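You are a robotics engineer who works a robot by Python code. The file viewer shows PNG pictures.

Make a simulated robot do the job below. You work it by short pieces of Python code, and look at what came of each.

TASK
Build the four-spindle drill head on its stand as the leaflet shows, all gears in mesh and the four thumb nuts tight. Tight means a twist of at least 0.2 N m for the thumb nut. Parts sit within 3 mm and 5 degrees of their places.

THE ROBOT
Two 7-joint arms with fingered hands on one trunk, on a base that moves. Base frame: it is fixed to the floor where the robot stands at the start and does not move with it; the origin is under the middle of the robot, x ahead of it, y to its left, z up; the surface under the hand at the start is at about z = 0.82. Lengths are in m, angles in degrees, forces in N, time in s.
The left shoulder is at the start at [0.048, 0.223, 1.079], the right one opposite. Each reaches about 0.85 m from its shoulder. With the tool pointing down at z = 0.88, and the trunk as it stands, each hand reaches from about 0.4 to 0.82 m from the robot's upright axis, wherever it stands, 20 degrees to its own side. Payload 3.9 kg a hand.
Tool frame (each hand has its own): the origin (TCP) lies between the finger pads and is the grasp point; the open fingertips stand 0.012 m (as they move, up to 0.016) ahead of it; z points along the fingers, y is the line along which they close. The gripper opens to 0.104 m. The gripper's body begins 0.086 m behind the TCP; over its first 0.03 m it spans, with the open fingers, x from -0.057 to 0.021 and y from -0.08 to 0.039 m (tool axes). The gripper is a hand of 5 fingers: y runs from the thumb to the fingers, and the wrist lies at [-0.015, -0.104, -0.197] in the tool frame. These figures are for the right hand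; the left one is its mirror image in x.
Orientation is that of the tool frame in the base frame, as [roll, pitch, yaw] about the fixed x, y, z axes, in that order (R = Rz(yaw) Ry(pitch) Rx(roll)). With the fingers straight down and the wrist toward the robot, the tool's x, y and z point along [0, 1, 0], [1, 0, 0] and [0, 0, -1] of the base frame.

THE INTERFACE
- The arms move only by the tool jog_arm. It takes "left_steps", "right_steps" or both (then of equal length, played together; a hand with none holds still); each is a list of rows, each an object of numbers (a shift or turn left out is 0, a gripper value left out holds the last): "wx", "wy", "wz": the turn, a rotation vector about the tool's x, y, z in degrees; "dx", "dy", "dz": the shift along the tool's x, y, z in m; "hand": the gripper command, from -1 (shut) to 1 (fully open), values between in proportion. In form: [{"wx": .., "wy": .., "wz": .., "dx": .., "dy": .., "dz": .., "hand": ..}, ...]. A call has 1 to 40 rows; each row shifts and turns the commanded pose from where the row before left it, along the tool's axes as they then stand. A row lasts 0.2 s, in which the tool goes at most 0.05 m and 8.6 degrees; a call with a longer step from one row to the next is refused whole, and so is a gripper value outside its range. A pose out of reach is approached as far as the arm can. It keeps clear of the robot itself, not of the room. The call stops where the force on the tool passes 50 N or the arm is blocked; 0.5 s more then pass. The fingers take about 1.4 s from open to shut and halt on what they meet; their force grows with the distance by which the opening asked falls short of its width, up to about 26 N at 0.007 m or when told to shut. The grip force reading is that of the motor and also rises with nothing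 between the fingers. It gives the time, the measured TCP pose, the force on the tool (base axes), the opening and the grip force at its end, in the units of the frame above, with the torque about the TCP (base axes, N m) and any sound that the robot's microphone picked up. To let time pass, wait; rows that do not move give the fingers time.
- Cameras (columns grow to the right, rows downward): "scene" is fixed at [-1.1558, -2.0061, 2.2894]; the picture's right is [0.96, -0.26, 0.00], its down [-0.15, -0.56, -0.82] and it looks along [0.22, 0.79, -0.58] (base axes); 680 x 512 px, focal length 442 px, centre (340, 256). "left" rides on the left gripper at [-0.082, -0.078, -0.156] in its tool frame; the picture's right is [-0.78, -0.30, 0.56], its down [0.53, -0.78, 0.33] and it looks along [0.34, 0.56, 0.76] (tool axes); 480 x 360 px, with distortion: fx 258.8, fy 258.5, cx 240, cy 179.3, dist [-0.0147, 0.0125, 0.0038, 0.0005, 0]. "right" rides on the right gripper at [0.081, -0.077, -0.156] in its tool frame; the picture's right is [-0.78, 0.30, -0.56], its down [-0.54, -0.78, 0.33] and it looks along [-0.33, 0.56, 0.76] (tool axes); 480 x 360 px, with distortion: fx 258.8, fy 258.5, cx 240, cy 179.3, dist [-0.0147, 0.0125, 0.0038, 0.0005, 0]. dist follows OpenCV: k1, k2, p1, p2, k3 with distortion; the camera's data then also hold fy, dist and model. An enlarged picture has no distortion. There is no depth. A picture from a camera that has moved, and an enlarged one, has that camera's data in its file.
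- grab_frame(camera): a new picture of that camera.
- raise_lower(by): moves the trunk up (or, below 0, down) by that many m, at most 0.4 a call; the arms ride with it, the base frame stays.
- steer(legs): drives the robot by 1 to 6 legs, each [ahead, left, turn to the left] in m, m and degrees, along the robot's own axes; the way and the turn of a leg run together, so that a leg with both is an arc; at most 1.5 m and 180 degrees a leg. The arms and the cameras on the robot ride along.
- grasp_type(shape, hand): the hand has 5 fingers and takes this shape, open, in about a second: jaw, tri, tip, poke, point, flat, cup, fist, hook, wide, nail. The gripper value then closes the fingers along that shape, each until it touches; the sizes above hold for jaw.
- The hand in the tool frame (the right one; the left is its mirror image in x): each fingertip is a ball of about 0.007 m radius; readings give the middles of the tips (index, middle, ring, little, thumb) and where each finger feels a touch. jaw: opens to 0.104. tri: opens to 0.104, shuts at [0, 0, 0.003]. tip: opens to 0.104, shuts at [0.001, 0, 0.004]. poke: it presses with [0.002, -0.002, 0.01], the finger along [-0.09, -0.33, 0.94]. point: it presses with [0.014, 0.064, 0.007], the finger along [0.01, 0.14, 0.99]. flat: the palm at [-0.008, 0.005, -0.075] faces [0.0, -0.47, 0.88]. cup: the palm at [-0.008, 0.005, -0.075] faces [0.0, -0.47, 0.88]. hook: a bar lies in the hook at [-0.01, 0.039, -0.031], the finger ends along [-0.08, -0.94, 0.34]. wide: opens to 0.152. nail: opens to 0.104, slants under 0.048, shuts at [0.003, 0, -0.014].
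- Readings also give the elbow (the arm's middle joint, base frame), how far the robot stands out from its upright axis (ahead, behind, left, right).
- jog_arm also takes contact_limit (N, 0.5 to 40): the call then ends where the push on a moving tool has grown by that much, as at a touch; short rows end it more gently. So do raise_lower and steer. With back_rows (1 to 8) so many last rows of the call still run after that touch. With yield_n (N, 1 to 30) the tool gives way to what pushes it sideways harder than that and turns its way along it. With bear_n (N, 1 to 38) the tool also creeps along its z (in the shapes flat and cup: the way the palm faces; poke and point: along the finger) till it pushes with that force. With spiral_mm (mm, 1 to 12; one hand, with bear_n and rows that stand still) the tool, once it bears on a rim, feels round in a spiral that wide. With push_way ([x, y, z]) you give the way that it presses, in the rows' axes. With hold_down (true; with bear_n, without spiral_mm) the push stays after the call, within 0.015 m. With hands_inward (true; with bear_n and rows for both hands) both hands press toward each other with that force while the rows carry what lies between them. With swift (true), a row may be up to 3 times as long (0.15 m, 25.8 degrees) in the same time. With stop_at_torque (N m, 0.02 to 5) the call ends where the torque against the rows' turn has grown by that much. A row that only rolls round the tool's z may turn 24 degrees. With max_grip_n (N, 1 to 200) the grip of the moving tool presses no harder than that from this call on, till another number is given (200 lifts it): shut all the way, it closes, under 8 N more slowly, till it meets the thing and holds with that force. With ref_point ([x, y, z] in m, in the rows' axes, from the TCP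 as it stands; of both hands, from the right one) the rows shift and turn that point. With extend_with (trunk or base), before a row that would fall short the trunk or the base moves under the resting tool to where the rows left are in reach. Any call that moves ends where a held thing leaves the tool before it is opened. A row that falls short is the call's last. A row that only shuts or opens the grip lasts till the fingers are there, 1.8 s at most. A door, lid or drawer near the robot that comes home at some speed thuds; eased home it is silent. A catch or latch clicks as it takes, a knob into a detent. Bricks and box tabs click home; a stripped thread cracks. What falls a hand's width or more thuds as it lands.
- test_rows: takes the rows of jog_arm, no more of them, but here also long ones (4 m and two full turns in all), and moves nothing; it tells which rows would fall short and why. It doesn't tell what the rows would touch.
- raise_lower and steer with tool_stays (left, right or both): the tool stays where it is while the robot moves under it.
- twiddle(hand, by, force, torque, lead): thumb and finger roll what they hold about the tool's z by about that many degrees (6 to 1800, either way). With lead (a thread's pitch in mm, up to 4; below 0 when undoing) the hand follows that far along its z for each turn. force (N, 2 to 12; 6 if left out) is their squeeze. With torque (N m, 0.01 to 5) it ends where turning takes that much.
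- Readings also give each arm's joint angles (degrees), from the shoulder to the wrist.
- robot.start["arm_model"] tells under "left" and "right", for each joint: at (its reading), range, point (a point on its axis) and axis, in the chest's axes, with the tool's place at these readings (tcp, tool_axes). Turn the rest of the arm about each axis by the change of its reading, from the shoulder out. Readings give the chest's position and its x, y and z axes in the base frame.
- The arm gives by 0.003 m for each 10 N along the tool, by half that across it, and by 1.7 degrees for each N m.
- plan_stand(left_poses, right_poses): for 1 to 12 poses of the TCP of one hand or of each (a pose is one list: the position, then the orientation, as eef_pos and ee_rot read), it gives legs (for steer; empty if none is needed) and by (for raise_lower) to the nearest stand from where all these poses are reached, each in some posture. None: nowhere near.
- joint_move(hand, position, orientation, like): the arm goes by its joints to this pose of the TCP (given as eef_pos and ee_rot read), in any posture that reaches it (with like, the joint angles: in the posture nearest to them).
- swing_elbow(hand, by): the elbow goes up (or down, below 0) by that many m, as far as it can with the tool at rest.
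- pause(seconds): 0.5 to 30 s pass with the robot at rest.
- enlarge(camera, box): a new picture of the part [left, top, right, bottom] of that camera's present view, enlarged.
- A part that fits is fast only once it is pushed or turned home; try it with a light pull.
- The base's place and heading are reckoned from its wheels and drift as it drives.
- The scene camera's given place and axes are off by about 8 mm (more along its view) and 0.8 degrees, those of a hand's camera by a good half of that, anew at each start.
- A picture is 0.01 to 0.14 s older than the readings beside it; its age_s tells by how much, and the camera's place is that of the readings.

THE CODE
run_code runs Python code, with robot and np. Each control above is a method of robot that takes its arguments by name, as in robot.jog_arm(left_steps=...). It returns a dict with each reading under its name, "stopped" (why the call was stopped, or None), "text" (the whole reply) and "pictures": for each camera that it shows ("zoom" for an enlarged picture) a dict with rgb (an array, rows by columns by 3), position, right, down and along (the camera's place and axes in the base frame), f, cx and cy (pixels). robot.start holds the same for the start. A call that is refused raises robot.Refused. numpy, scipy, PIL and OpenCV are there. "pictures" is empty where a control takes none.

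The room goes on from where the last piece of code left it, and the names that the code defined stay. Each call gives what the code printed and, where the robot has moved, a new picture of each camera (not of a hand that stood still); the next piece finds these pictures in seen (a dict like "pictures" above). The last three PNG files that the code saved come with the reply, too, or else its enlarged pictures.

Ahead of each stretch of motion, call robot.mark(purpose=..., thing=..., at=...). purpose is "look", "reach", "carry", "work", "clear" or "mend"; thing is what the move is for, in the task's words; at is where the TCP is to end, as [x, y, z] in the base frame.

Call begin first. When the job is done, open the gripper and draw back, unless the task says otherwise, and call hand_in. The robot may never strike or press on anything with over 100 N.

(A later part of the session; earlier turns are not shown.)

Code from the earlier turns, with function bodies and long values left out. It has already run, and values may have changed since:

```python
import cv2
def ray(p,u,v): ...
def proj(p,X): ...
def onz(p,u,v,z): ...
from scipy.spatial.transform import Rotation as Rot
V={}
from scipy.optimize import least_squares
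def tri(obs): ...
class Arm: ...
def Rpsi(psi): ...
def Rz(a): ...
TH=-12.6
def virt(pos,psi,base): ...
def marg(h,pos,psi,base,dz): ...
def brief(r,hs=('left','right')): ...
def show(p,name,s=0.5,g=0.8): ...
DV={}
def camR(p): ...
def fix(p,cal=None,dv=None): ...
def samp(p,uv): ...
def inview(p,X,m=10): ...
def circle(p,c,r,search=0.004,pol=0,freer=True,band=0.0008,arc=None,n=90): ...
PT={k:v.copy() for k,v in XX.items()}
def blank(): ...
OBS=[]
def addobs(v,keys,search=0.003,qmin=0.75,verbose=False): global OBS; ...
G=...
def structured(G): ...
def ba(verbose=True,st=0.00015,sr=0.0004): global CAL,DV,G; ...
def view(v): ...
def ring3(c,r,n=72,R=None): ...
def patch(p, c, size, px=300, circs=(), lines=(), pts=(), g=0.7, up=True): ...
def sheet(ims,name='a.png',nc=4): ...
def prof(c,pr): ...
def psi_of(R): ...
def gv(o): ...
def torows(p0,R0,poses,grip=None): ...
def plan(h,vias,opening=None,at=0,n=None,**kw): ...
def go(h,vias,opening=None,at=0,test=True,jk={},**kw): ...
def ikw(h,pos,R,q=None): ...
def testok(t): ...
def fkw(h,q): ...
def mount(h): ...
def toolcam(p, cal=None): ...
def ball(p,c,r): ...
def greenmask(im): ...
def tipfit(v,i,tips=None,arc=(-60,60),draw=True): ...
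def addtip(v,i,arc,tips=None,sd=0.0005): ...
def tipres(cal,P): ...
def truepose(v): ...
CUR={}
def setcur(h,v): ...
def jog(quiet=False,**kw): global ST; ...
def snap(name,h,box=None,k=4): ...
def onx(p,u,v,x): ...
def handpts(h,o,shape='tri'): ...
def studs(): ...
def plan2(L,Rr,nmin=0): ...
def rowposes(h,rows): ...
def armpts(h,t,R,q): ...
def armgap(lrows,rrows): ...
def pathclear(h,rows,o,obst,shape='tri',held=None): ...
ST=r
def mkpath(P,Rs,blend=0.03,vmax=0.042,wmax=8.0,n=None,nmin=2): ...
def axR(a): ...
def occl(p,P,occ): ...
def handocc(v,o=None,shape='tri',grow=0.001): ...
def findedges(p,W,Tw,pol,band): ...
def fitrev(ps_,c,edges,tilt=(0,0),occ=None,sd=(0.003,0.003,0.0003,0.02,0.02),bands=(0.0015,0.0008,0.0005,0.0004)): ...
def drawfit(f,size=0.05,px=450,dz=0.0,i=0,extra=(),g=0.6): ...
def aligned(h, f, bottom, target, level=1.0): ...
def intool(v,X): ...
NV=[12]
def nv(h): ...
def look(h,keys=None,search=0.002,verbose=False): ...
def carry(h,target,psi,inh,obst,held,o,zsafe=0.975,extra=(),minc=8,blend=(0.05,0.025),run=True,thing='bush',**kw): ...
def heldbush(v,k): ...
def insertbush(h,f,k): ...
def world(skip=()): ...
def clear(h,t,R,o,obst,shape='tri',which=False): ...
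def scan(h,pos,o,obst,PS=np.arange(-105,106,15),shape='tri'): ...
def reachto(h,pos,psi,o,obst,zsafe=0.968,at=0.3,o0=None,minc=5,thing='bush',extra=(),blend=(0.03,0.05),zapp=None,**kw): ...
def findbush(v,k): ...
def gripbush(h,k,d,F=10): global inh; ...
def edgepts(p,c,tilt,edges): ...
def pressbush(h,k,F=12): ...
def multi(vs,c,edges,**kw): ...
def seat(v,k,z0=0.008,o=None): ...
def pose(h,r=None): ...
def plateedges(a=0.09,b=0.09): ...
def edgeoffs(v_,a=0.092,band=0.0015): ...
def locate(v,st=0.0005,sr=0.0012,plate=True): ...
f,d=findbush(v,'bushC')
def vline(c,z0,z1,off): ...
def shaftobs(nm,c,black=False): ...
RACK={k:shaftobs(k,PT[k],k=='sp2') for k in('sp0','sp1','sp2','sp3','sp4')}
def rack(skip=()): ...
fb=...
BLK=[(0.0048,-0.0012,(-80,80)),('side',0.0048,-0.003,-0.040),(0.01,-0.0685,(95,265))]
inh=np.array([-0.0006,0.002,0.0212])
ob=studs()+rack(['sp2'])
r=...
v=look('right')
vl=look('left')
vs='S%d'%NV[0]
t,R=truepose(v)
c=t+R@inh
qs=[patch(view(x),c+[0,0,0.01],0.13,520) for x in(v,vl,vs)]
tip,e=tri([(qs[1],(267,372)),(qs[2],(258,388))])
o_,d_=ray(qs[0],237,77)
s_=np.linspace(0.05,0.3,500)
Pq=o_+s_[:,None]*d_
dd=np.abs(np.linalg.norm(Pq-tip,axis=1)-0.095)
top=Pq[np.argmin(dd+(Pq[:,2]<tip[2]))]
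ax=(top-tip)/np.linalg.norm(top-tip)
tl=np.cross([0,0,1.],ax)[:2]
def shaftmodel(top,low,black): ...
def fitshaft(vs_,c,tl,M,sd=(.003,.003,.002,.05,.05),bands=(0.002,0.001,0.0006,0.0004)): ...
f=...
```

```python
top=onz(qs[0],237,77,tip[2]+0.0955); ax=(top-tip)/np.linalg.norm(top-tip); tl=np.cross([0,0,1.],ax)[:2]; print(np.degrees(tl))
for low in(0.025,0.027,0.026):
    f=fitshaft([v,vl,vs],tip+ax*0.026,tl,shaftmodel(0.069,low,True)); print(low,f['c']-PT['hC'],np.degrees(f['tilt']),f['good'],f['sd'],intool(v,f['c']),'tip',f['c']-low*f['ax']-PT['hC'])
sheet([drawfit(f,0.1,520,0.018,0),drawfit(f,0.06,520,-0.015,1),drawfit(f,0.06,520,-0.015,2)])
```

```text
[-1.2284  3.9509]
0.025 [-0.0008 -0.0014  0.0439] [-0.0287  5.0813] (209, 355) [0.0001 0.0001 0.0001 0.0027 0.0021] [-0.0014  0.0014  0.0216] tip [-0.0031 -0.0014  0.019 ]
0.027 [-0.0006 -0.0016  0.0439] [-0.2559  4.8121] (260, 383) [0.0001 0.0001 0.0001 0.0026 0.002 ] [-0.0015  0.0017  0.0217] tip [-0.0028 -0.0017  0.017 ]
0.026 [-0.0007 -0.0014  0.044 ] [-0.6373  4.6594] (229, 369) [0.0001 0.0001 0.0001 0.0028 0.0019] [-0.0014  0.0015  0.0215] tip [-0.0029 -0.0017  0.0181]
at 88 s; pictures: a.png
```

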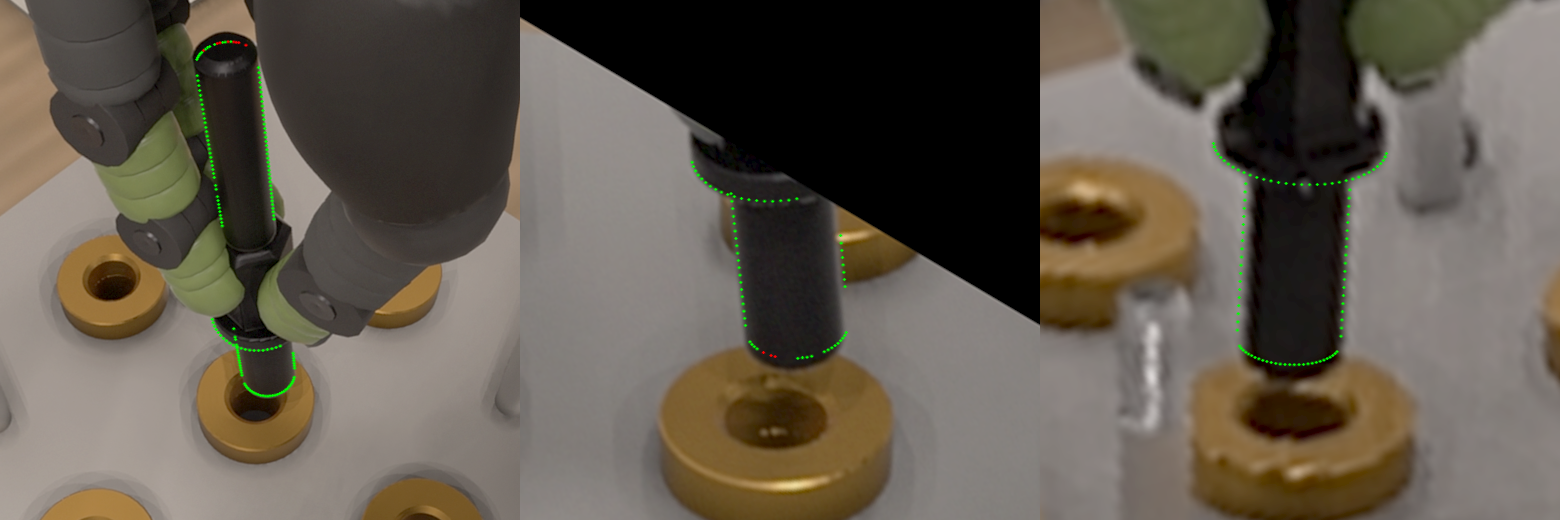

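```python
blank()
def shaftmodel(top,low,black=False):
    return [(0.0048,top-0.0013,(-70,70)),('side',0.0048,0.029,top-0.003),(0.0099,0.0004,(95,265)),('side',0.0058,-0.005,-low+0.002),(0.0058,-low+0.0012,(110,250))]
f=fitshaft([v,vl,vs],f['c'],f['tilt'],shaftmodel(0.0705,0.028)); print(f['c']-PT['hC'],np.degrees(f['tilt']),f['good'],'tip',f['c']-0.028*f['ax']-PT['hC'])
def insertshaft(h,f,k,low,stop=0.0,limit=7):
    t1,R1=aligned(h,f,-low,PT[k]+[0,0,0.0115]); depth=low+0.0035-stop; n=int(np.ceil(depth/0.005))
    t0,R0=pose(h); rows=torows(t0,R0,mkpath([t0,t1],[R0,R1],vmax=0.01,wmax=3.0))
    jog(quiet=True,**{h+'_steps':rows}); CUR[h]=((t1,R1),)
    rows=torows(t1,R1,[(t1-[0,0,depth*(i+1)/n],R1) for i in range(n)])
    return jog(**{h+'_steps':rows},contact_limit=limit)
robot.mark(purpose='carry',thing='drive shaft',at=list(map(float,PT['hC']+[0,0,0.03])))
r=insertshaft('right',f,'hC',0.028,stop=-0.001)
v=look('right'); vl=look('left'); t,R=truepose(v)
M=[e for e in shaftmodel(0.0705,0.028)[:3]]
f=fitshaft([v,vl],PT['hC']+[0,0,0.0085],(0,0),M,sd=(.001,.001,.002,.03,.03)); print(f['c']-PT['hC'],np.degrees(f['tilt']),f['good'],intool(v,f['c']))
sheet([drawfit(f,0.1,520,0.025,0),drawfit(f,0.06,520,0.005,1)])
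```

```text
[-0.0005 -0.0016  0.044 ] [-0.5299  4.7068] (328, 416) tip [-0.0028 -0.0019  0.0161]
t=90.7 stopped=None
 r pos=[0.4033, -0.329, 0.9126] rot=[175.5, -1.6, 77.6] F=[1.9, -1.0, 1.4] M=[0.01, 0.01, -0.02] open=0.0063 grip=10.3 q=[100, 25, -110, 116, 45, -74, 102]
  right_touch: [[0.0058, 0.006, 0.0074], [-0.0065, 0.0077, 0.0045], None, None, [0.0007, -0.0052, 0.0039]]
  right joints allow a turn about the tool's z of: [90.0, -60.0]
R35 landmarks ['cFL', 'cNL', 'cFR', 'cNR', 'cR', 'cC', 'cL', 'cF', 'cN'] rms px 0.07 plate edges 72/75 dv [-0.3  0.5 -0.6  0.3  0.4  0. ]
L36 landmarks ['cNL', 'cFR', 'cNR', 'cR', 'cC', 'nut0', 'cN'] rms px 0.08 plate edges 90/91 dv [0.  0.4 0.7 0.2 0.  0.5]
[-0.0007  0.0004  0.008 ] [0.5297 0.0521] (125, 162) [-0.0017  0.0019  0.0218]
at 91 s; pictures: scene, right, a.png
```

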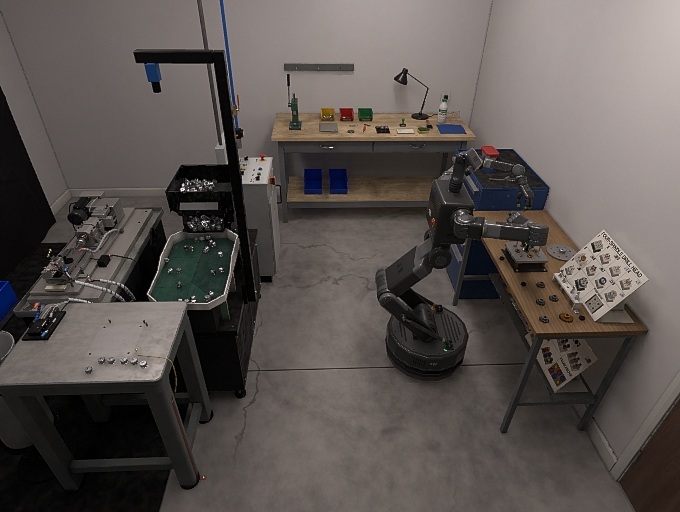

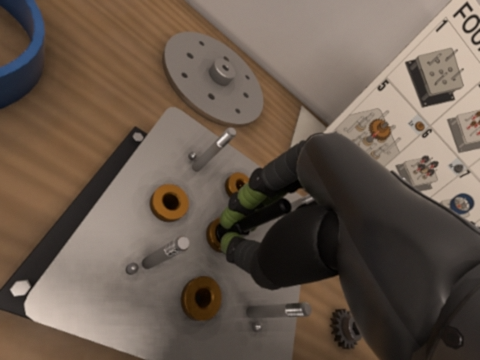

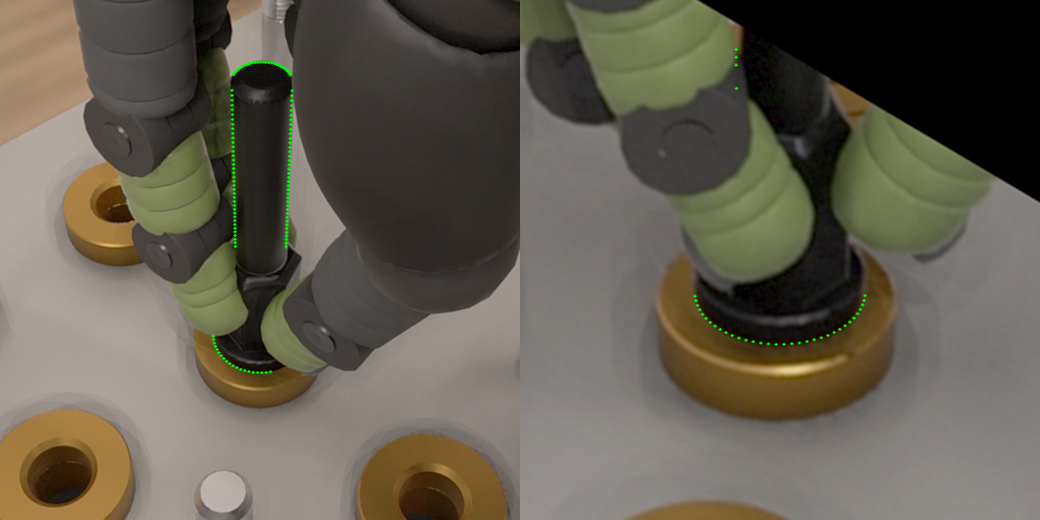

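```python
blank()
def Rg(psi,th=-7.0,ph=0.0): return Rpsi(psi)@Rot.from_euler('xy',[th,ph],degrees=True).as_matrix()
def scan2(h,ctr,off,o,obst,PS,th=-7.0,ph=0.0):
    cl=[];mg=[]
    for a in PS:
        R=Rg(TH+a,th,ph); t=ctr-R@off; cl.append(1000*clear(h,t,R,o,obst)); s_=ikw(h,t,R); mg.append(s_[2] if s_[1]<.002 else -1)
    print('clr',' '.join('%4d'%x for x in cl)); return mg
SHAFTS=shaftobs('C',PT['hC']+[0,0,0.0785],True)
OFF=np.array([0,0.0012,0.003])  # grip centre in the tool frame
PSs=np.arange(-60,141,10); print('psi',' '.join('%4d'%a for a in PSs))
for k in('hF','hL','hN','hR'):
    others=[x for j in('hF','hL','hN','hR') if j!=k for x in shaftobs(j,PT[j]+[0,0,0.0515])]
    print(k)
    for dz in(0.0,0.004): mg=scan2('right',PT[k]+[0,0,0.027+dz],OFF,0.022,studs()+SHAFTS+others,PSs)
    print('mrg',' '.join('%4d'%x for x in mg))
for k in('sp0','sp1','sp3','sp4'):
    print(k); mg=scan2('right',PT[k]-[0,0,0.0245],OFF,0.030,rack(['sp2',k]),PSs)
```

```text
psi  -60  -50  -40  -30  -20  -10    0   10   20   30   40   50   60   70   80   90  100  110  120  130  140
hF
clr   -2    4    6    7    0   -7  -12  -10   -3    4   11    8    1   -5  -10   -9   -3    1    1    4    8
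clr   -2    4   10    8    0   -6  -11   -9   -2    4   12    8    1   -4   -8   -7   -2    2    2    5    8
mrg   13   15   17   19   23   27   32   36   36   38   40   44   49   54   48   42   35   29   22   15    7
hL
clr    5    8    4    1   -2   -5   -8  -11   -6   -2    4    6    7    0   -7  -12  -10   -3    4   11    8
clr    5    8    4    2   -1   -4   -7   -9   -5   -2    4   10    8    0   -6  -11   -9   -2    4   12    8
mrg   12   14   15   17   19   22   27   30   29   30   32   35   39   43   49   47   41   35   29   23   17
hN
clr    1    4    8    5    3    3    6    3    3    5    8    4    1   -2   -5   -8  -11   -6   -2    4    6
clr    2    5    8    5    3    3    6    3    3    5    8    4    2   -1   -4   -7   -9   -5   -2    4   10
mrg   15   15   15   15   17   19   17   16   15   16   18   21   25   30   35   40   43   37   32   26   21
hR
clr    4   11    8    1   -5  -10   -9   -3    1    1    4    8    5    3    3    6    3    3    5    8    4
clr    4   12    8    1   -4   -8   -7   -2    2    2    5    8    5    3    3    6    3    3    5    8    4
mrg   14   14   15   17   20   24   22   22   23   25   27   31   36   41   47   43   37   31   25   19   14
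sp0
clr    2    6   10   11   12   13   13   12   11   12   14   10    4   -1   -8  -11   -8   -1    5   11   16
sp1
clr    5   11   16   21   26   29   25   21   17   13   10    6    2    0    1    3    0    0    2    6   10
sp3
clr    2    5    9   12   12   13   13   12   12   12   14   10    5   -1   -8  -11   -8   -2    4   10   15
sp4
clr    4   10   15   20   25   29   25   21   17   13    9    5    1    0    0    3    0    0    1    5    9
at 91 s; pictures: a.png
```

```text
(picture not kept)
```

```python
blank()
def gradscore(p,W,T,occ=None,cap=0.25):
    u=proj(p,W); tn=proj(p,W+T*1e-4)-u; tn/=np.linalg.norm(tn,axis=1)[:,None]+1e-12; nr=np.stack([-tn[:,1],tn[:,0]],1)
    a=np.sqrt(np.maximum(samp(p,u+nr*1.3),0)+4); b_=np.sqrt(np.maximum(samp(p,u-nr*1.3),0)+4); g=np.linalg.norm(a-b_,axis=1)/2.6
    ok=~occl(p,W,occ); return np.minimum(g,cap)[ok].sum(),ok.sum()
def hexlines(p,c,ang,R=np.eye(3),rc=0.008,z0=0.003,z1=0.0232):
    L=[]; cam=R.T@(p['position']-c)
    C=[np.array([rc*np.cos(np.radians(ang+60*i)),rc*np.sin(np.radians(ang+60*i)),0]) for i in range(7)]
    vis=[(cam-(C[i]+C[i+1])/2)[:2]@(C[i]+C[i+1])[:2]>0 for i in range(6)]
    for i in range(6):
        if vis[i] or vis[i-1]: L.append((C[i]+[0,0,z0],C[i]+[0,0,z1]))
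        if vis[i]: L+= [(C[i]+[0,0,z0],C[i+1]+[0,0,z0]),(C[i]+[0,0,z1],C[i+1]+[0,0,z1])]
    return [np.array([c+R@a,c+R@b_]) for a,b_ in L]
def linescore(p,L,occ=None,cap=0.25):
    W=[];T=[]
    for a,b_ in L:
        n=max(3,int(np.linalg.norm(b_-a)/0.001)); W+=list(a+(b_-a)*((np.arange(n)+0.5)/n)[:,None]); T+=[(b_-a)/np.linalg.norm(b_-a)]*n
    return gradscore(p,np.array(W),np.array(T),occ,cap)
def hexangle(vs_,c,R=np.eye(3),slack=0.0005,occ=True):
    A=np.arange(0,60,1.0); S=np.zeros(len(A)); best=[]
    for x in vs_:
        p=view(x); oc=handocc(x) if occ and 'open' in V[x] else None; a=c-p['position']; a/=np.linalg.norm(a); e1=np.cross(a,[0,0,1.]); e1/=np.linalg.norm(e1); e2=np.cross(a,e1)
        sh=[e1*i+e2*j for i in np.linspace(-slack,slack,5) for j in np.linspace(-slack,slack,5)]
        M=np.array([[(lambda s_:s_[0]/max(s_[1],30))(linescore(p,hexlines(p,c+d,an,R),oc)) for d in sh] for an in A]); S+=M.max(1); best.append((M,sh))
    i=S.argmax(); a,b_,cc=S[i-1],S[i],S[(i+1)%60]; an=A[i]+0.5*(a-cc)/(a-2*b_+cc)
    far=np.abs((A-A[i]+30)%60-30)>8
    ims=[patch(view(x),c+[0,0,0.016],0.045,330,lines=hexlines(view(x),c+sh[M[i].argmax()],an,R),g=0.6)['rgb'] for x,(M,sh) in zip(vs_,best)]
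    return an,S[i]/S[far].max(),ims
SPN=[(0.0048,0.0435-0.0013,(-70,70)),('side',0.0048,0.029,0.0405),(0.0099,0.0004,(95,265))]
HEX={}; ims=[]
for k in('sp0','sp1'):
    f_=fitrev(view('R31'),PT[k]-[0,0,0.0435],SPN,occ=handocc('R31'),sd=(.003,.003,.0005,.005,.005)); an,q,im=hexangle(['R31'],f_['c']); print(k,f_['c'],f_['good'],an,q); HEX[k]=an; ims+=im+[drawfit(f_,0.05,330,0.02)]
    PT[k]=f_['c']+[0,0,0.0435]
sheet(ims)
```

```text
sp0 [ 0.4539 -0.5683  0.8763] (63, 78) 47.75143325307326 1.2462751884678929
sp1 [ 0.443  -0.6117  0.8765] (47, 78) 46.70769241472919 1.2905639860170601
at 91 s; pictures: a.png
```

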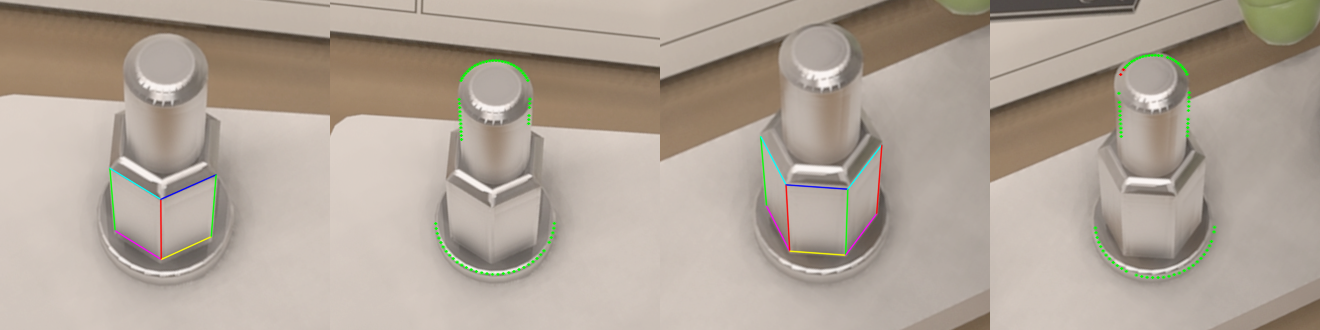

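```python
blank()
def asR(x): return Rpsi(x) if np.isscalar(x) else x
def reachto(h,pos,Rt,o,obst,zsafe=0.968,at=0.3,o0=None,minc=5,thing='bush',extra=(),blend=(0.03,0.05),zapp=None,shape='tri',**kw):
    t,R=pose(h); pos=np.array(pos); Rt=asR(Rt)
    vias=[([t[0],t[1],max(zsafe,t[2]+0.002)],None)]+list(extra)+[([pos[0],pos[1],zapp or zsafe],Rt),(pos,None)]
    rows=plan(h,vias,opening=o,at=at,blend=[blend[0]]+[0.05]*len(extra)+[blend[1]],**kw); tt=robot.test_rows(**{h+'_steps':rows})
    k=int(at*len(rows)); o0=ST[h+'_opening'] if o0 is None else o0
    pc=np.r_[pathclear(h,rows,o0,obst,shape)[:k],pathclear(h,rows,o,obst,shape)[k:]]; ag=armgap(rows,None) if h=='left' else armgap(None,rows)
    print(len(rows),testok(tt) or tt['text'],'arm gap',ag.min(),'clear',pc)
    assert testok(tt) and pc.min()>=minc and ag.min()>15
    robot.mark(purpose='reach',thing=thing,at=list(map(float,pos))); return jog(**{h+'_steps':rows})
ZR=0.8765
for i,k in enumerate(('sp0','sp1','sp2','sp3','sp4')):
    PT[k]=np.r_[(np.array([0.4538,-0.5683])+(Rz(TH)@[0,-0.044*i,0])[:2]),ZR+0.0445]; RACK[k]=shaftobs(k,PT[k])
RACK.pop('sp2')
robot.mark(purpose='clear',thing='drive shaft',at=list(map(float,PT['hC']+[0,0,0.1])))
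r=jog(right_steps=[dict(hand=gv(0.028))])
Rs0=Rg(TH+30); g=np.r_[PT['sp0'][:2],ZR+0.0185]-Rs0@OFF
r=reachto('right',g,Rs0,0.030,studs()+SHAFTS+rack(),zsafe=0.995,zapp=0.97,thing='spindle',minc=3,blend=(0.02,0.035))
v=look('right'); vl=look('left')
f=fitrev(view(v),np.r_[PT['sp0'][:2],ZR],SPN,occ=handocc(v),sd=(.003,.003,.0003,.005,.005)); d=intool(v,f['c']+[0,0,0.0185]); print(f['c'],f['good'],d)
sheet([drawfit(f,0.07,500,0.02),patch(view(vl),PT['hC']+[0,0,0.01],0.08,500)['rgb']])
```

```text
t=92.3 stopped=None
 r pos=[0.4026, -0.3287, 0.9128] rot=[175.7, -1.5, 77.5] F=[-0.8, 1.0, 0.6] M=[-0.01, -0.02, 0.0] open=0.0279 grip=0.1 q=[100, 25, -110, 117, 45, -74, 102]
  left_mean force: [-0.09, -0.12, 0.02]
  right_mean force: [0.7, -0.09, 0.44]
  right joints allow a turn about the tool's z of: [90.0, -60.0]
13 True arm gap 203 clear [ 2  3  5 11 29 38 49 75 51 25 10  7  7]
Traceback (most recent call last):
  File "code71", line 20, in <module>
    r=reachto('right',g,Rs0,0.030,studs()+SHAFTS+rack(),zsafe=0.995,zapp=0.97,thing='spindle',minc=3,blend=(0.02,0.035))
  File "code71", line 11, in reachto
    assert testok(tt) and pc.min()>=minc and ag.min()>15
           ^^^^^^^^^^^^^^^^^^^^^^^^^^^^^^^^^^^^^^^^^^^^^
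AssertionError
at 92 s; pictures: scene, right, a.png
```

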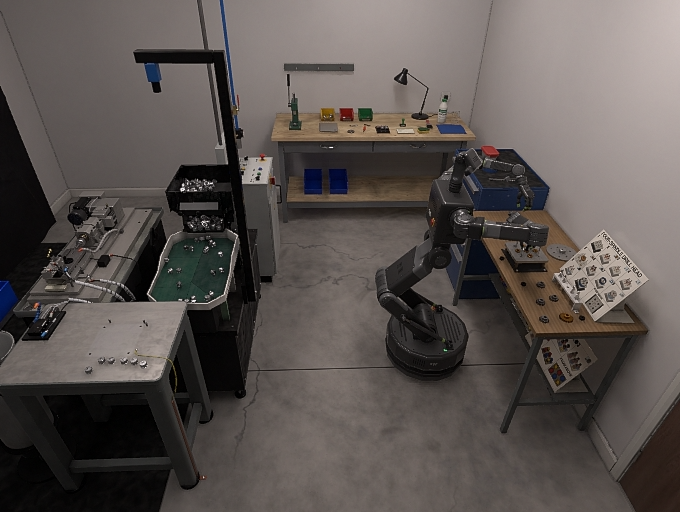

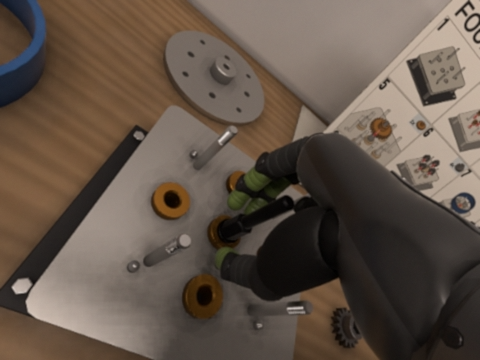

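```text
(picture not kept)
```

```python
blank()
r=reachto('right',g,Rs0,0.030,studs()+SHAFTS+rack(),zsafe=0.995,zapp=0.97,thing='spindle',minc=1,blend=(0.02,0.035),at=0.0)
v=look('right'); vl=look('left')
f=fitrev(view(v),np.r_[PT['sp0'][:2],ZR],SPN,occ=handocc(v),sd=(.003,.003,.0003,.005,.005)); d=intool(v,f['c']+[0,0,0.0185]); print(f['c'],f['good'],d)
sheet([drawfit(f,0.07,500,0.02),patch(view(vl),PT['hC']+[0,0,0.01],0.08,500)['rgb']])
```

```text
13 True arm gap 203 clear [ 3  4  6 11 29 38 49 75 51 25 10  7  7]
t=95.5 stopped=None
 r pos=[0.4542, -0.5693, 0.8968] rot=[172.8, 0.2, 107.4] F=[-0.3, -0.2, -0.2] M=[0.01, 0.02, 0.03] open=0.0296 grip=0.1 q=[99, 55, -112, 92, 88, -28, 6]
  right joints allow a turn about the tool's z of: [0.0, 0.0]
R37 landmarks ['cFR', 'cNR', 'cR', 'cC', 'cF', 'cN'] rms px 0.08 plate edges 33/33 dv [ 0.4  0.3 -0.  -0.1  0.4 -0. ]
L38 landmarks ['cNL', 'cFR', 'cNR', 'cR', 'cC', 'nut0', 'cN'] rms px 0.12 plate edges 91/93 dv [-0.9 -0.1  0.8 -0.9 -1.3 -0.6]
[ 0.4539 -0.5695  0.8763] (54, 72) [ 0.0003 -0.0009  0.0025]
at 95 s; pictures: scene, right, a.png
```

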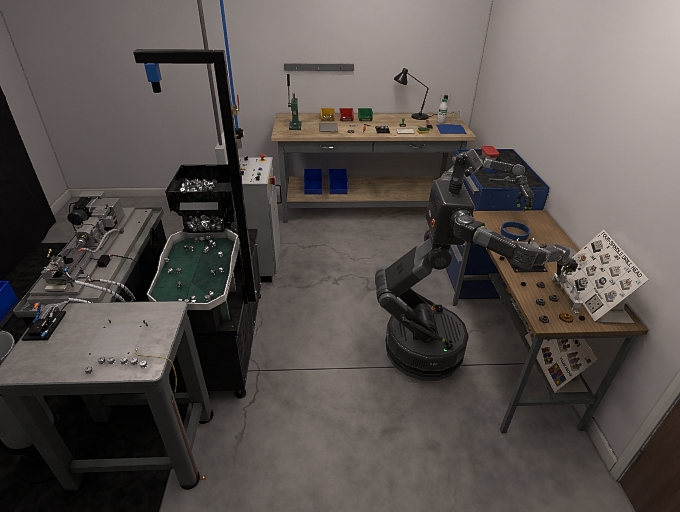

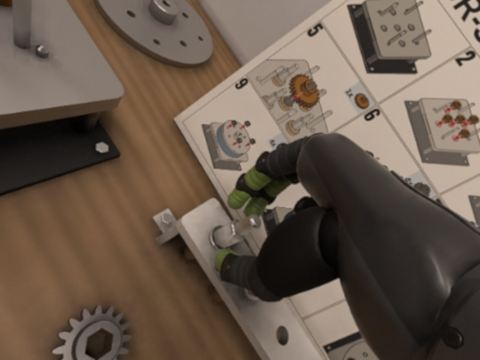

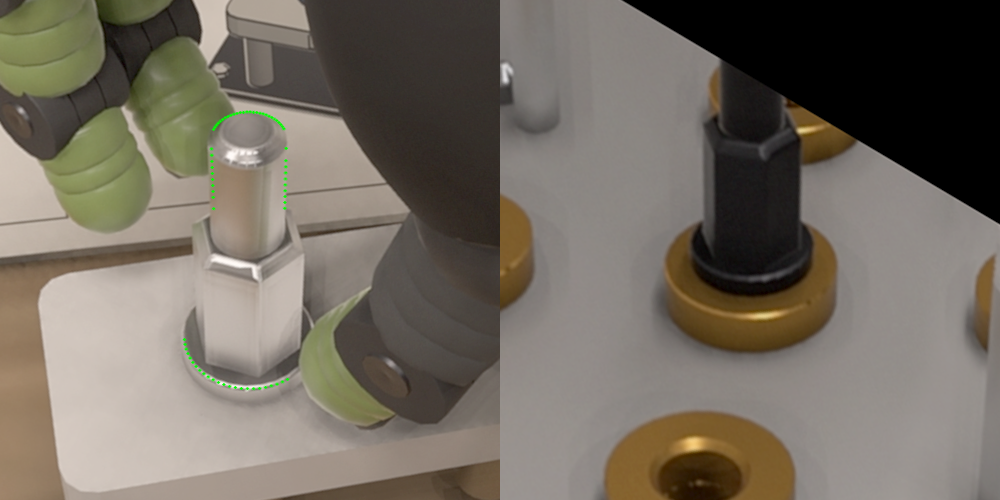

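```python
blank()
SPT=0.045
SPN=[(0.0048,SPT-0.0013,(-70,70)),('side',0.0048,0.029,SPT-0.003),(0.0099,0.0004,(95,265))]
def findsp(v,k):
    f=fitrev(view(v),np.r_[PT[k][:2],ZR-0.0002],SPN[:2],occ=handocc(v),sd=(.003,.003,.0001,.002,.002),bands=(0.003,0.0015,0.0008,0.0005))
    f=fitrev(view(v),f['c'],SPN,occ=handocc(v),sd=(.001,.001,.0001,.003,.003),bands=(0.0006,0.0004))
    d=intool(v,f['c']+[0,0,0.0185]); print(k,f['c'],f['good'],'grip point in tool',d); return f,d
f,d=findsp(v,'sp0'); im1=drawfit(f,0.07,450,0.02)
def gripsp(d):
    e=d-OFF; assert np.linalg.norm(e)<0.005
    r=jog(right_steps=[dict(dx=float(e[0]),dy=float(e[1]),dz=float(e[2]),hand=gv(0.024)),dict(hand=-1)],max_grip_n=10); print(r['right_fingertips'])
    v=look('right'); return v
v=gripsp(d)
f=fitrev(view(v),f['c'],SPN,occ=handocc(v),sd=(.001,.001,.0002,.02,.02)); inh=intool(v,f['c']); print(f['c'],np.degrees(f['tilt']),f['good'],inh)
sheet([im1,drawfit(f,0.07,450,0.02)])
```

```text
sp0 [ 0.4546 -0.5693  0.8763] (46, 71) grip point in tool [ 0.0002 -0.0002  0.0027]
t=97.9 stopped=None
 r pos=[0.4526, -0.5692, 0.897] rot=[172.9, 0.2, 107.3] F=[-1.5, -1.2, 0.1] M=[-0.05, 0.01, -0.01] open=0.0072 grip=9.9 q=[99, 55, -112, 92, 88, -28, 7]
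  right_touch: [[0.0073, 0.0067, 0.0031], [-0.0054, 0.0035, 0.0032], None, None, [0.0004, -0.0068, 0.0033]]
  right joints allow a turn about the tool's z of: [0.0, 0.0]
[[0.0091, 0.0116, 0.004], [-0.0088, 0.0058, 0.0032], [-0.0249, -0.0065, -0.0633], [-0.0352, -0.0073, -0.0692], [0.0001, -0.0122, 0.0024]]
R39 landmarks ['cFR', 'cNR', 'cR', 'cF', 'cN'] rms px 0.06 plate edges 33/33 dv [ 0.1  0.7  0.3  0.2 -0.5 -0.2]
[ 0.4557 -0.5692  0.8763] [-0.258  -0.1127] (43, 63) [-0.001  -0.0003  0.021 ]
at 98 s; pictures: scene, right, a.png
```

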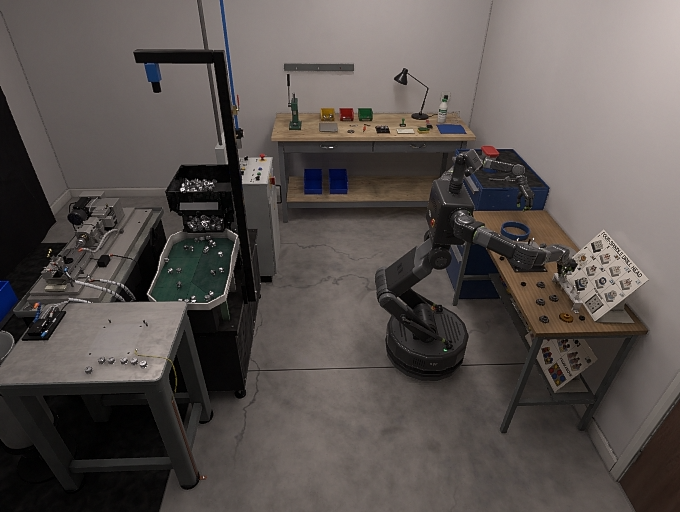

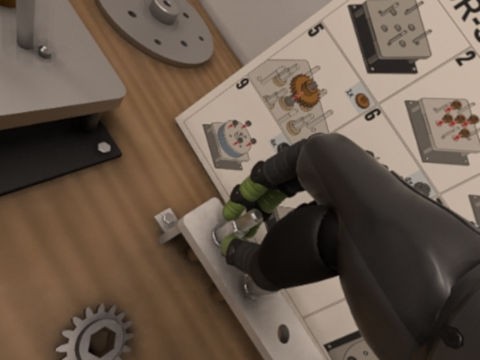

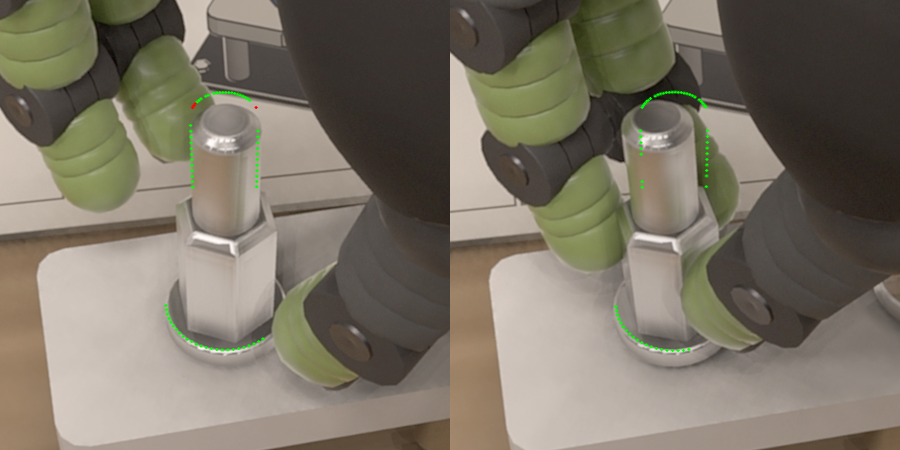

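```python
blank()
def carry(h,target,Rt,inh,obst,held,o,zsafe=0.975,extra=(),minc=8,blend=(0.05,0.025),run=True,thing='bush',zapp=None,lift=None,shape='tri',**kw):
    t,R=pose(h); Rt=asR(Rt); tg=np.array(target)-Rt@inh; rv=Rot.from_matrix(Rt@R.T).as_rotvec(); an=np.linalg.norm(rv)
    if lift: first=[([t[0],t[1],t[2]+lift],None),([t[0],t[1],zsafe],Rot.from_rotvec(rv*min(0.2,0.3/max(an,1e-6))).as_matrix()@R)]; bl=[0.005,blend[0]]
    else: first=[([t[0],t[1],zsafe],Rot.from_rotvec(rv*min(0.2,0.35/max(an,1e-6))).as_matrix()@R)]; bl=[blend[0]]
    vias=first+list(extra)+[([tg[0],tg[1],zapp or zsafe],Rt),(tg,None)]; bl+=[0.05]*len(extra)+[blend[1]]
    rows=plan(h,vias,blend=bl,**kw); tt=robot.test_rows(**{h+'_steps':rows}); pc=pathclear(h,rows,o,obst,shape,held=held); ag=armgap(rows,None) if h=='left' else armgap(None,rows)
    print(len(rows),testok(tt) or tt['text'],'arm gap',ag.min(),'clear',pc)
    assert testok(tt) and pc.min()>=minc and ag.min()>15
    if run:
        robot.mark(purpose='carry',thing=thing,at=list(map(float,tg))); return jog(**{h+'_steps':rows})
SPL=0.051
inh=np.array([0.0005,-0.0008,0.021]); RACK.pop('sp0')
r=carry('right',PT['hL']+[0,0,0.008+SPL+0.009],Rg(TH+53),inh,studs()+SHAFTS+rack(),(0.012,0.075),0.008,zsafe=1.055,blend=(0.07,0.02),minc=4,thing='spindle',lift=0.06)
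print(r['right_fingertips'])
def look3(box=[480,195,593,280]):
    v=look('right'); vl=look('left'); vs='S%d'%NV[0]; snap(vs,'scene',box,6); return v,vl,vs
v,vl,vs=look3()
t,R=truepose(v); c=t+R@inh
qs=[patch(view(x),c+[0,0,-0.01],0.14,560,circs=[(c,0.01),(c+[0,0,SPT],0.005),(c-[0,0,SPL],0.006),(PT['hL']+[0,0,0.008],0.0074)],g=0.7) for x in(v,vl,vs)]; sheet(qs)
```

```text
15 True arm gap 184 clear [12 21 23 23 33 67 87 53 39 22 18 17 28 27 24]
t=102.1 stopped=None
 r pos=[0.4174, -0.287, 0.9737] rot=[172.7, -0.3, 130.7] F=[-0.3, -1.2, -0.8] M=[-0.01, -0.03, 0.0] open=0.0069 grip=9.1 q=[108, 31, -109, 109, 77, -35, 32]
  right_touch: [[0.0069, 0.0074, 0.0027], [-0.0054, 0.0031, 0.0029], None, None, [0.0001, -0.0067, 0.0026]]
  right joints allow a turn about the tool's z of: [150.0, -180.0]
[[0.0091, 0.0116, 0.004], [-0.0088, 0.0058, 0.0032], [-0.0247, -0.0047, -0.0666], [-0.0367, -0.0047, -0.0711], [0.0001, -0.0122, 0.0024]]
R40 landmarks ['nut3'] rms px 0.11 plate edges 42/53 dv [ 0.2 -0.2  0.   0.1  0.4  2. ]
L41 landmarks ['cNL', 'cFR', 'cNR', 'cR', 'cC', 'nut0', 'cN'] rms px 0.10 plate edges 90/92 dv [-0.3  0.5  0.9 -0.2 -1.   0.7]
at 102 s; pictures: scene, right, a.png
```

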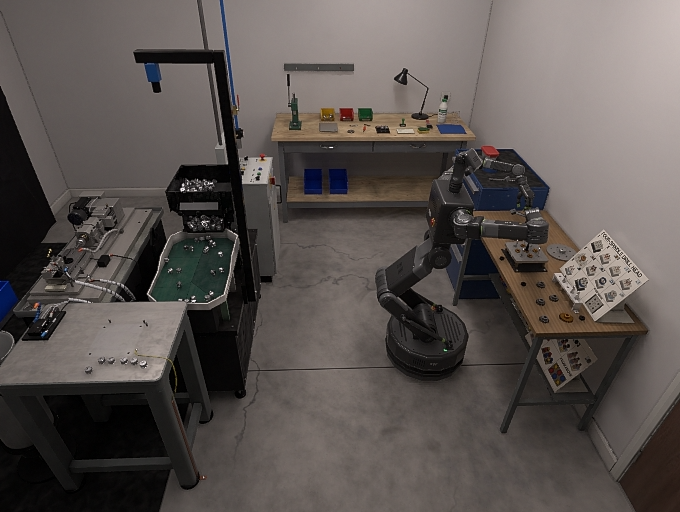

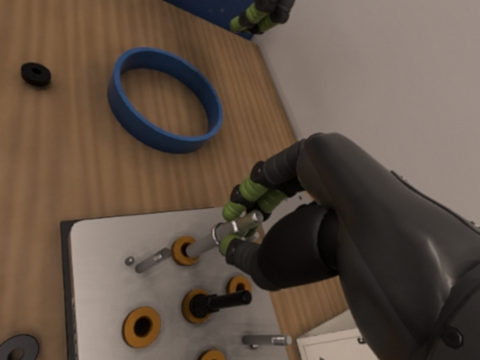

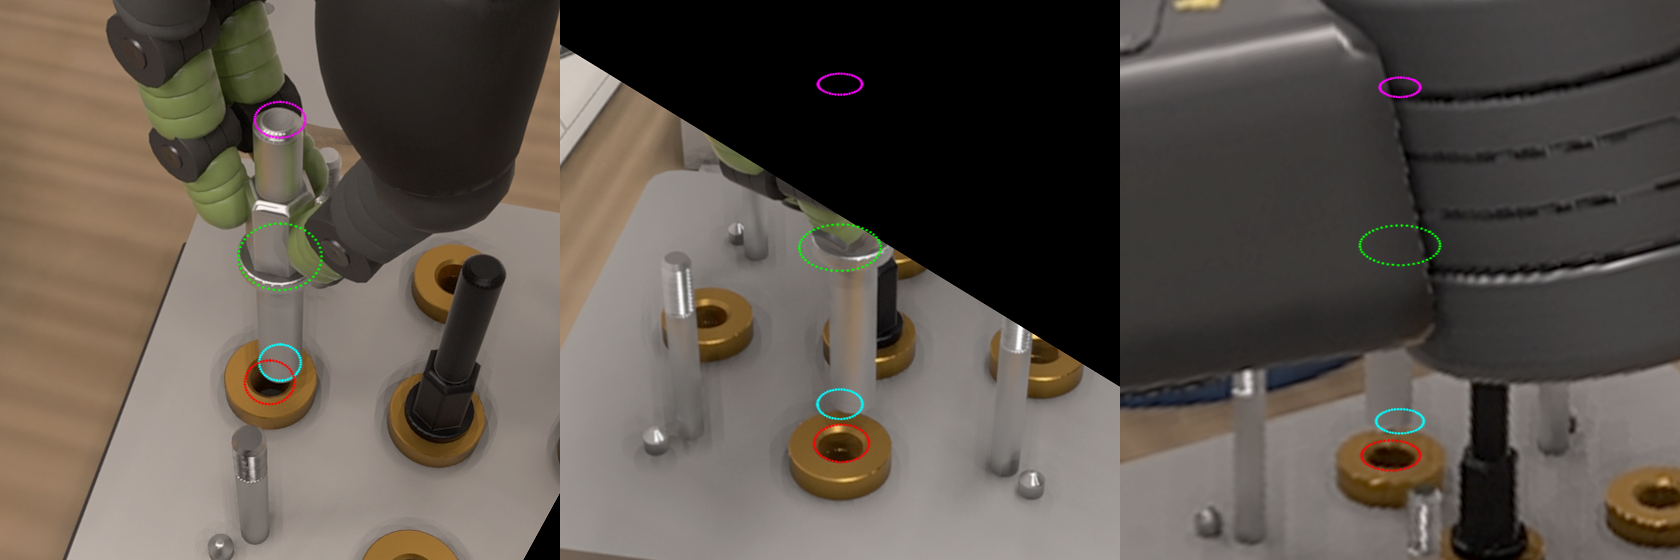

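```python
blank()
STUD=[(0.003,0,(0,355)),('side',0.004,-0.054,-0.003)]
ims=[]
for k in('sFL','sNL','sNR','sFR'):
    vs_=[x for x in('R0','L2','R4','R7','L14','L19','L28','R33','R35') if inview(view(x),PT[k],30)]
    f_=fitrev([view(x) for x in vs_],PT[k],STUD,occ=[handocc(x,grow=0.004) if 'open' in V[x] else None for x in vs_],sd=(.002,.002,.002,.001,.001)); d_=Rz(-TH)@(f_['c']-PT['hC']); print(k,d_,np.hypot(*d_[:2]),f_['good'],vs_)
    ims.append(drawfit(f_,0.03,330,-0.008,vs_.index('R33') if 'R33' in vs_ else 0))
sheet(ims)
```

```text
sFL [0.0441 0.0439 0.06  ] 0.062227279964698685 (1104, 1170) ['R0', 'L2', 'R4', 'R7', 'L14', 'L19', 'L28', 'R33', 'R35']
sNL [-0.044   0.0441  0.0602] 0.06228913360711598 (723, 848) ['R0', 'L2', 'L19', 'L28', 'R33', 'R35']
sNR [-0.0441 -0.044   0.0599] 0.062253945296899704 (1015, 1072) ['R0', 'L2', 'R4', 'R7', 'L14', 'L28', 'R33', 'R35']
sFR [ 0.044  -0.0441  0.0599] 0.06228256943669156 (916, 1017) ['R0', 'L2', 'R4', 'R7', 'L14', 'L19', 'L28', 'R33', 'R35']
at 102 s; pictures: a.png
```

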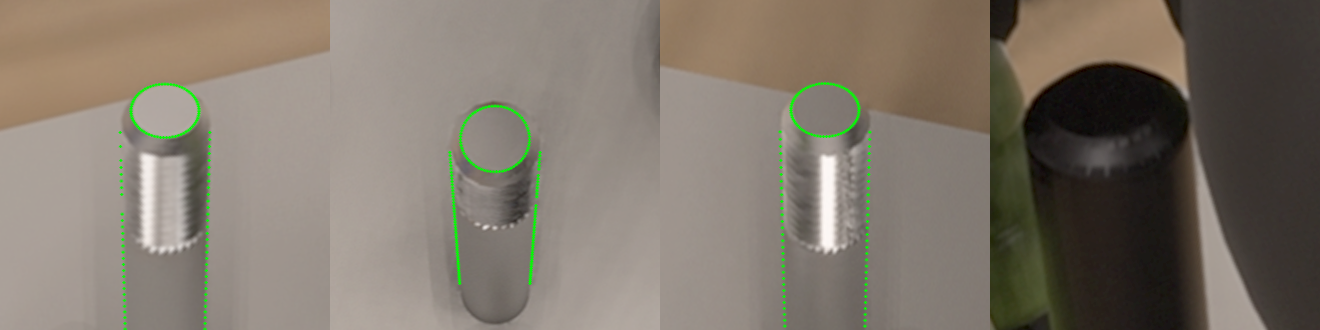

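```python
blank()
_structured=structured
def structured(G):
    G=dict(G); d=G['dims'].copy(); d[3]=0.060; G['dims']=d; return _structured(G)
PT.update(structured(G))
LM={'plate':True,'studs':STUD,'bushes':['hC','hF','hL','hN','hR'],'extra':[]}
def landmarks(p):
    W=[];T=[];w=[]
    if LM['plate']:
        a,b_=plateedges(0.09207,0.09207); far=((a-p['position'])*np.cross(b_,[0,0,1.])).sum(1)>0; W.append(a);T.append(b_);w.append(np.where(far,1,0.5))
    def add(c,E,ww):
        P,Tt,_=edgepts(p,c,(0,0),E); W.append(P+c);T.append(Tt);w.append(np.full(len(P),ww))
    if LM['studs']:
        for k in('sFL','sNL','sNR','sFR'): add(PT[k],LM['studs'],0.6)
    for k in LM['bushes']: add(PT[k]+[0,0,0.008],[(0.014,-0.0006,(-85,85)),(0.014,-0.0073,(100,260))],0.35)
    for c,E,ww in LM['extra']: add(c,E,ww)
    W,T,w=np.vstack(W),np.vstack(T),np.concatenate(w); ok=(W-p['position'])@p['along']>0.03; W,T,w=W[ok],T[ok],w[ok]
    if len(W)==0: return W,T,w
    u=proj(p,W); h_,w_=p['rgb'].shape[:2]; ok=(u[:,0]>12)&(u[:,0]<w_-12)&(u[:,1]>12)&(u[:,1]<h_-12)
    return W[ok],T[ok],w[ok]
def locate(v,st=0.0006,sr=0.0012,plate=True,occ2=None):
    ob=[o for o in OBS if o[0]==v]; lite={k:V[v][k] for k in V[v] if k not in('rgb','flt')}
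    X=np.array([PT[o[1]] for o in ob]).reshape(-1,3); U=np.array([o[2] for o in ob]).reshape(-1,2); S=np.array([o[3] for o in ob])[:,None]
    x=np.zeros(6); DV[v]=x; p=view(v); W,T,w0=landmarks(p); oc=handocc(v,grow=0.006); ne='-'
    if len(W): ok=~occl(p,W,oc); W,T,w0=W[ok],T[ok],w0[ok]
    if len(W)>30 and len(X)<3:   # coarse search across the line of sight
        samp(p,np.zeros((1,2))); a=W.mean(0)-p['position']; a/=np.linalg.norm(a); e1=np.cross(a,[0,0,1.]); e1/=np.linalg.norm(e1); e2=np.cross(a,e1); g=np.arange(-0.004,0.0041,0.0004); best=(-1,0)
        for i in g:
            for j in g:
                s_=gradscore(p,W[::2]-e1*i-e2*j,T[::2])[0]*(1-0.1*(i*i+j*j)/0.004**2)
                if s_>best[0]: best=(s_,e1*i+e2*j)
        x[:3]=best[1]; bands=(0.001,0.0007,0.0005)
    else: bands=(0.002,0.001,0.0006)
    if len(X)>=3: x=least_squares(lambda x:np.r_[((proj(fix(lite,dv=x),X)-U)/S).ravel(),x[:3]/st,x[3:]/sr],x,x_scale=0.001,loss='soft_l1',f_scale=2).x; bands=(0.001,0.0006)
    for band in bands:
        DV[v]=x; p=view(v); px=np.linalg.norm(PT['hC']-p['position'])/p['f']
        if len(W): e,nr,w=findedges(p,W,T,np.zeros(len(W)),max(band/px,2)); w=w*w0
        k=max(0.7,band/px/4)
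        def res(x):
            q=fix(lite,dv=x); r=((proj(q,W)-e)*nr).sum(1) if len(W) else np.zeros(0)
            return np.r_[((proj(q,X)-U)/S).ravel() if len(X) else [],(w if len(W) else 1)*np.sign(r)*np.sqrt(k*k*np.log1p((r/k)**2))/1.5,x[:3]/st,x[3:]/sr]
        x=least_squares(res,x,x_scale=0.001,loss='soft_l1',f_scale=2).x; DV[v]=x
    if len(W): r=((proj(view(v),W)-e)*nr).sum(1); ne='%d/%d'%(((np.abs(r)<1.2)&(w>0.1)).sum(),(w>0.1).sum())
    print(v,len(ob),'points rms %.2f'%(np.sqrt(((proj(view(v),X)-U)**2).mean()) if len(X) else 0),'edges',ne,'dv',np.round(x*1000,1))
def drawlm(v,c,size,px=600):
    p=view(v); q=patch(p,c,size,px); W,T,w=landmarks(p)
    for u in proj(q,W): cv2.circle(q['rgb'],tuple(np.round(u*16).astype(int)),10,(0,255,0),-1,cv2.LINE_AA,4)
    return q['rgb']
locate(v); locate(vl); setcur('right',v); t,R=truepose(v); print(t,V[v]['tcp'][0]); c=t+R@inh
qs=[patch(view(x),c+[0,0,-0.01],0.14,560,circs=[(c,0.01),(c+[0,0,SPT],0.005),(c-[0,0,SPL],0.006),(PT['hL']+[0,0,0.008],0.0074)],g=0.9) for x in(v,vl)]; sheet([drawlm(v,PT['hC'],0.2,560)]+qs)
```

```text
R40 1 points rms 0.11 edges 468/572 dv [-0.9  0.6 -0.6  0.2 -0.3 -1.8]
L41 7 points rms 0.11 edges 524/599 dv [-0.3  0.5  1.  -0.1 -0.9  0.8]
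[ 0.4175 -0.2862  0.9741] [ 0.4174 -0.287   0.9737]
at 102 s; pictures: a.png
```

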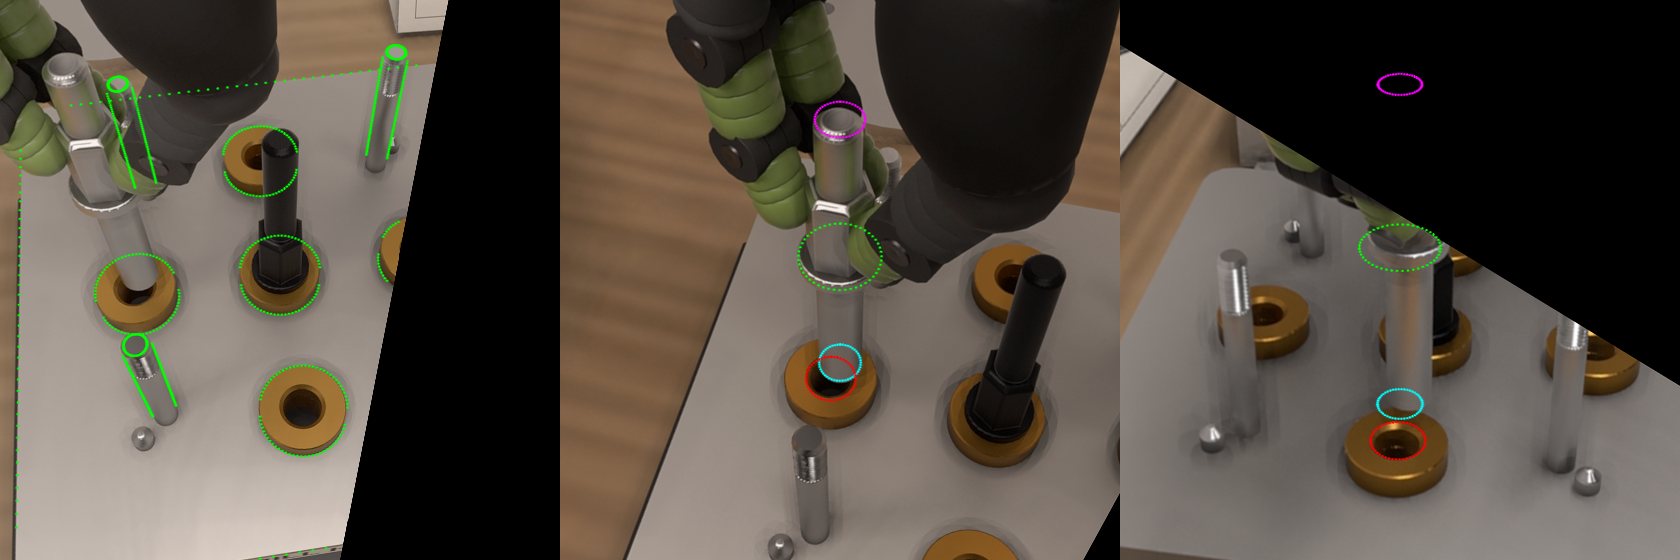

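```python
blank()
def enh(im,k=2.0):
    f_=im.astype(np.float32); m=cv2.GaussianBlur(f_,(0,0),25); return np.clip(m+k*(f_-m),0,255).astype(np.uint8)
def spmodel(top=SPT,low=SPL): return [(0.0033,top,(0,355)),('side',0.0048,0.029,top-0.003),(0.0099,0.0003,(95,265)),('side',0.0058,-0.005,-low+0.002),(0.0058,-low+0.0012,(110,250))]
c0=c+Rz(TH)@[-0.0023,0,0.001]
f=fitshaft([v,vl,vs],c0,(0,0),spmodel(),sd=(.002,.002,.002,.02,.02),bands=(0.0012,0.0008,0.0005)); print(f['c']-PT['hL'],np.degrees(f['tilt']),f['good'],intool(v,f['c']),'tip',f['c']-SPL*f['ax']-PT['hL'])
def drawfit(f,size=0.05,px=450,dz=0.0,i=0,extra=(),g=0.6,k=1.0):
    p=f['D'][i][0]; q=patch(p,f['c']+f['ax']*dz,size,px,g=g); im=enh(q['rgb'],k) if k!=1 else q['rgb']; P,w=f['D'][i][1],f['D'][i][4]
    for u,ww in zip(proj(q,f['c']+P@axR(f['tilt']).T),w):
        if ww>0: cv2.circle(im,tuple(np.round(u*16).astype(int)),12,(0,255,0) if ww>0.3 else (255,0,0),-1,cv2.LINE_AA,4)
    for cc in extra:
        for u in proj(q,ring3(cc[0],cc[1],40)): cv2.circle(im,tuple(np.round(u*16).astype(int)),12,(255,0,255),-1,cv2.LINE_AA,4)
    return im
ex=[(PT['hL']+[0,0,0.008],0.0074)]
sheet([drawfit(f,0.05,500,0.02,0,ex,0.9,1.8),drawfit(f,0.04,500,-0.035,0,ex,0.9,1.8),drawfit(f,0.065,500,-0.028,1,ex,0.9,2.2)])
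```

```text
[-0.0032 -0.0025  0.0711] [-0.4376  0.0312] (322, 510) [ 0.0023 -0.0024  0.0194] tip [-0.0032 -0.0029  0.0201]
at 102 s; pictures: a.png
```

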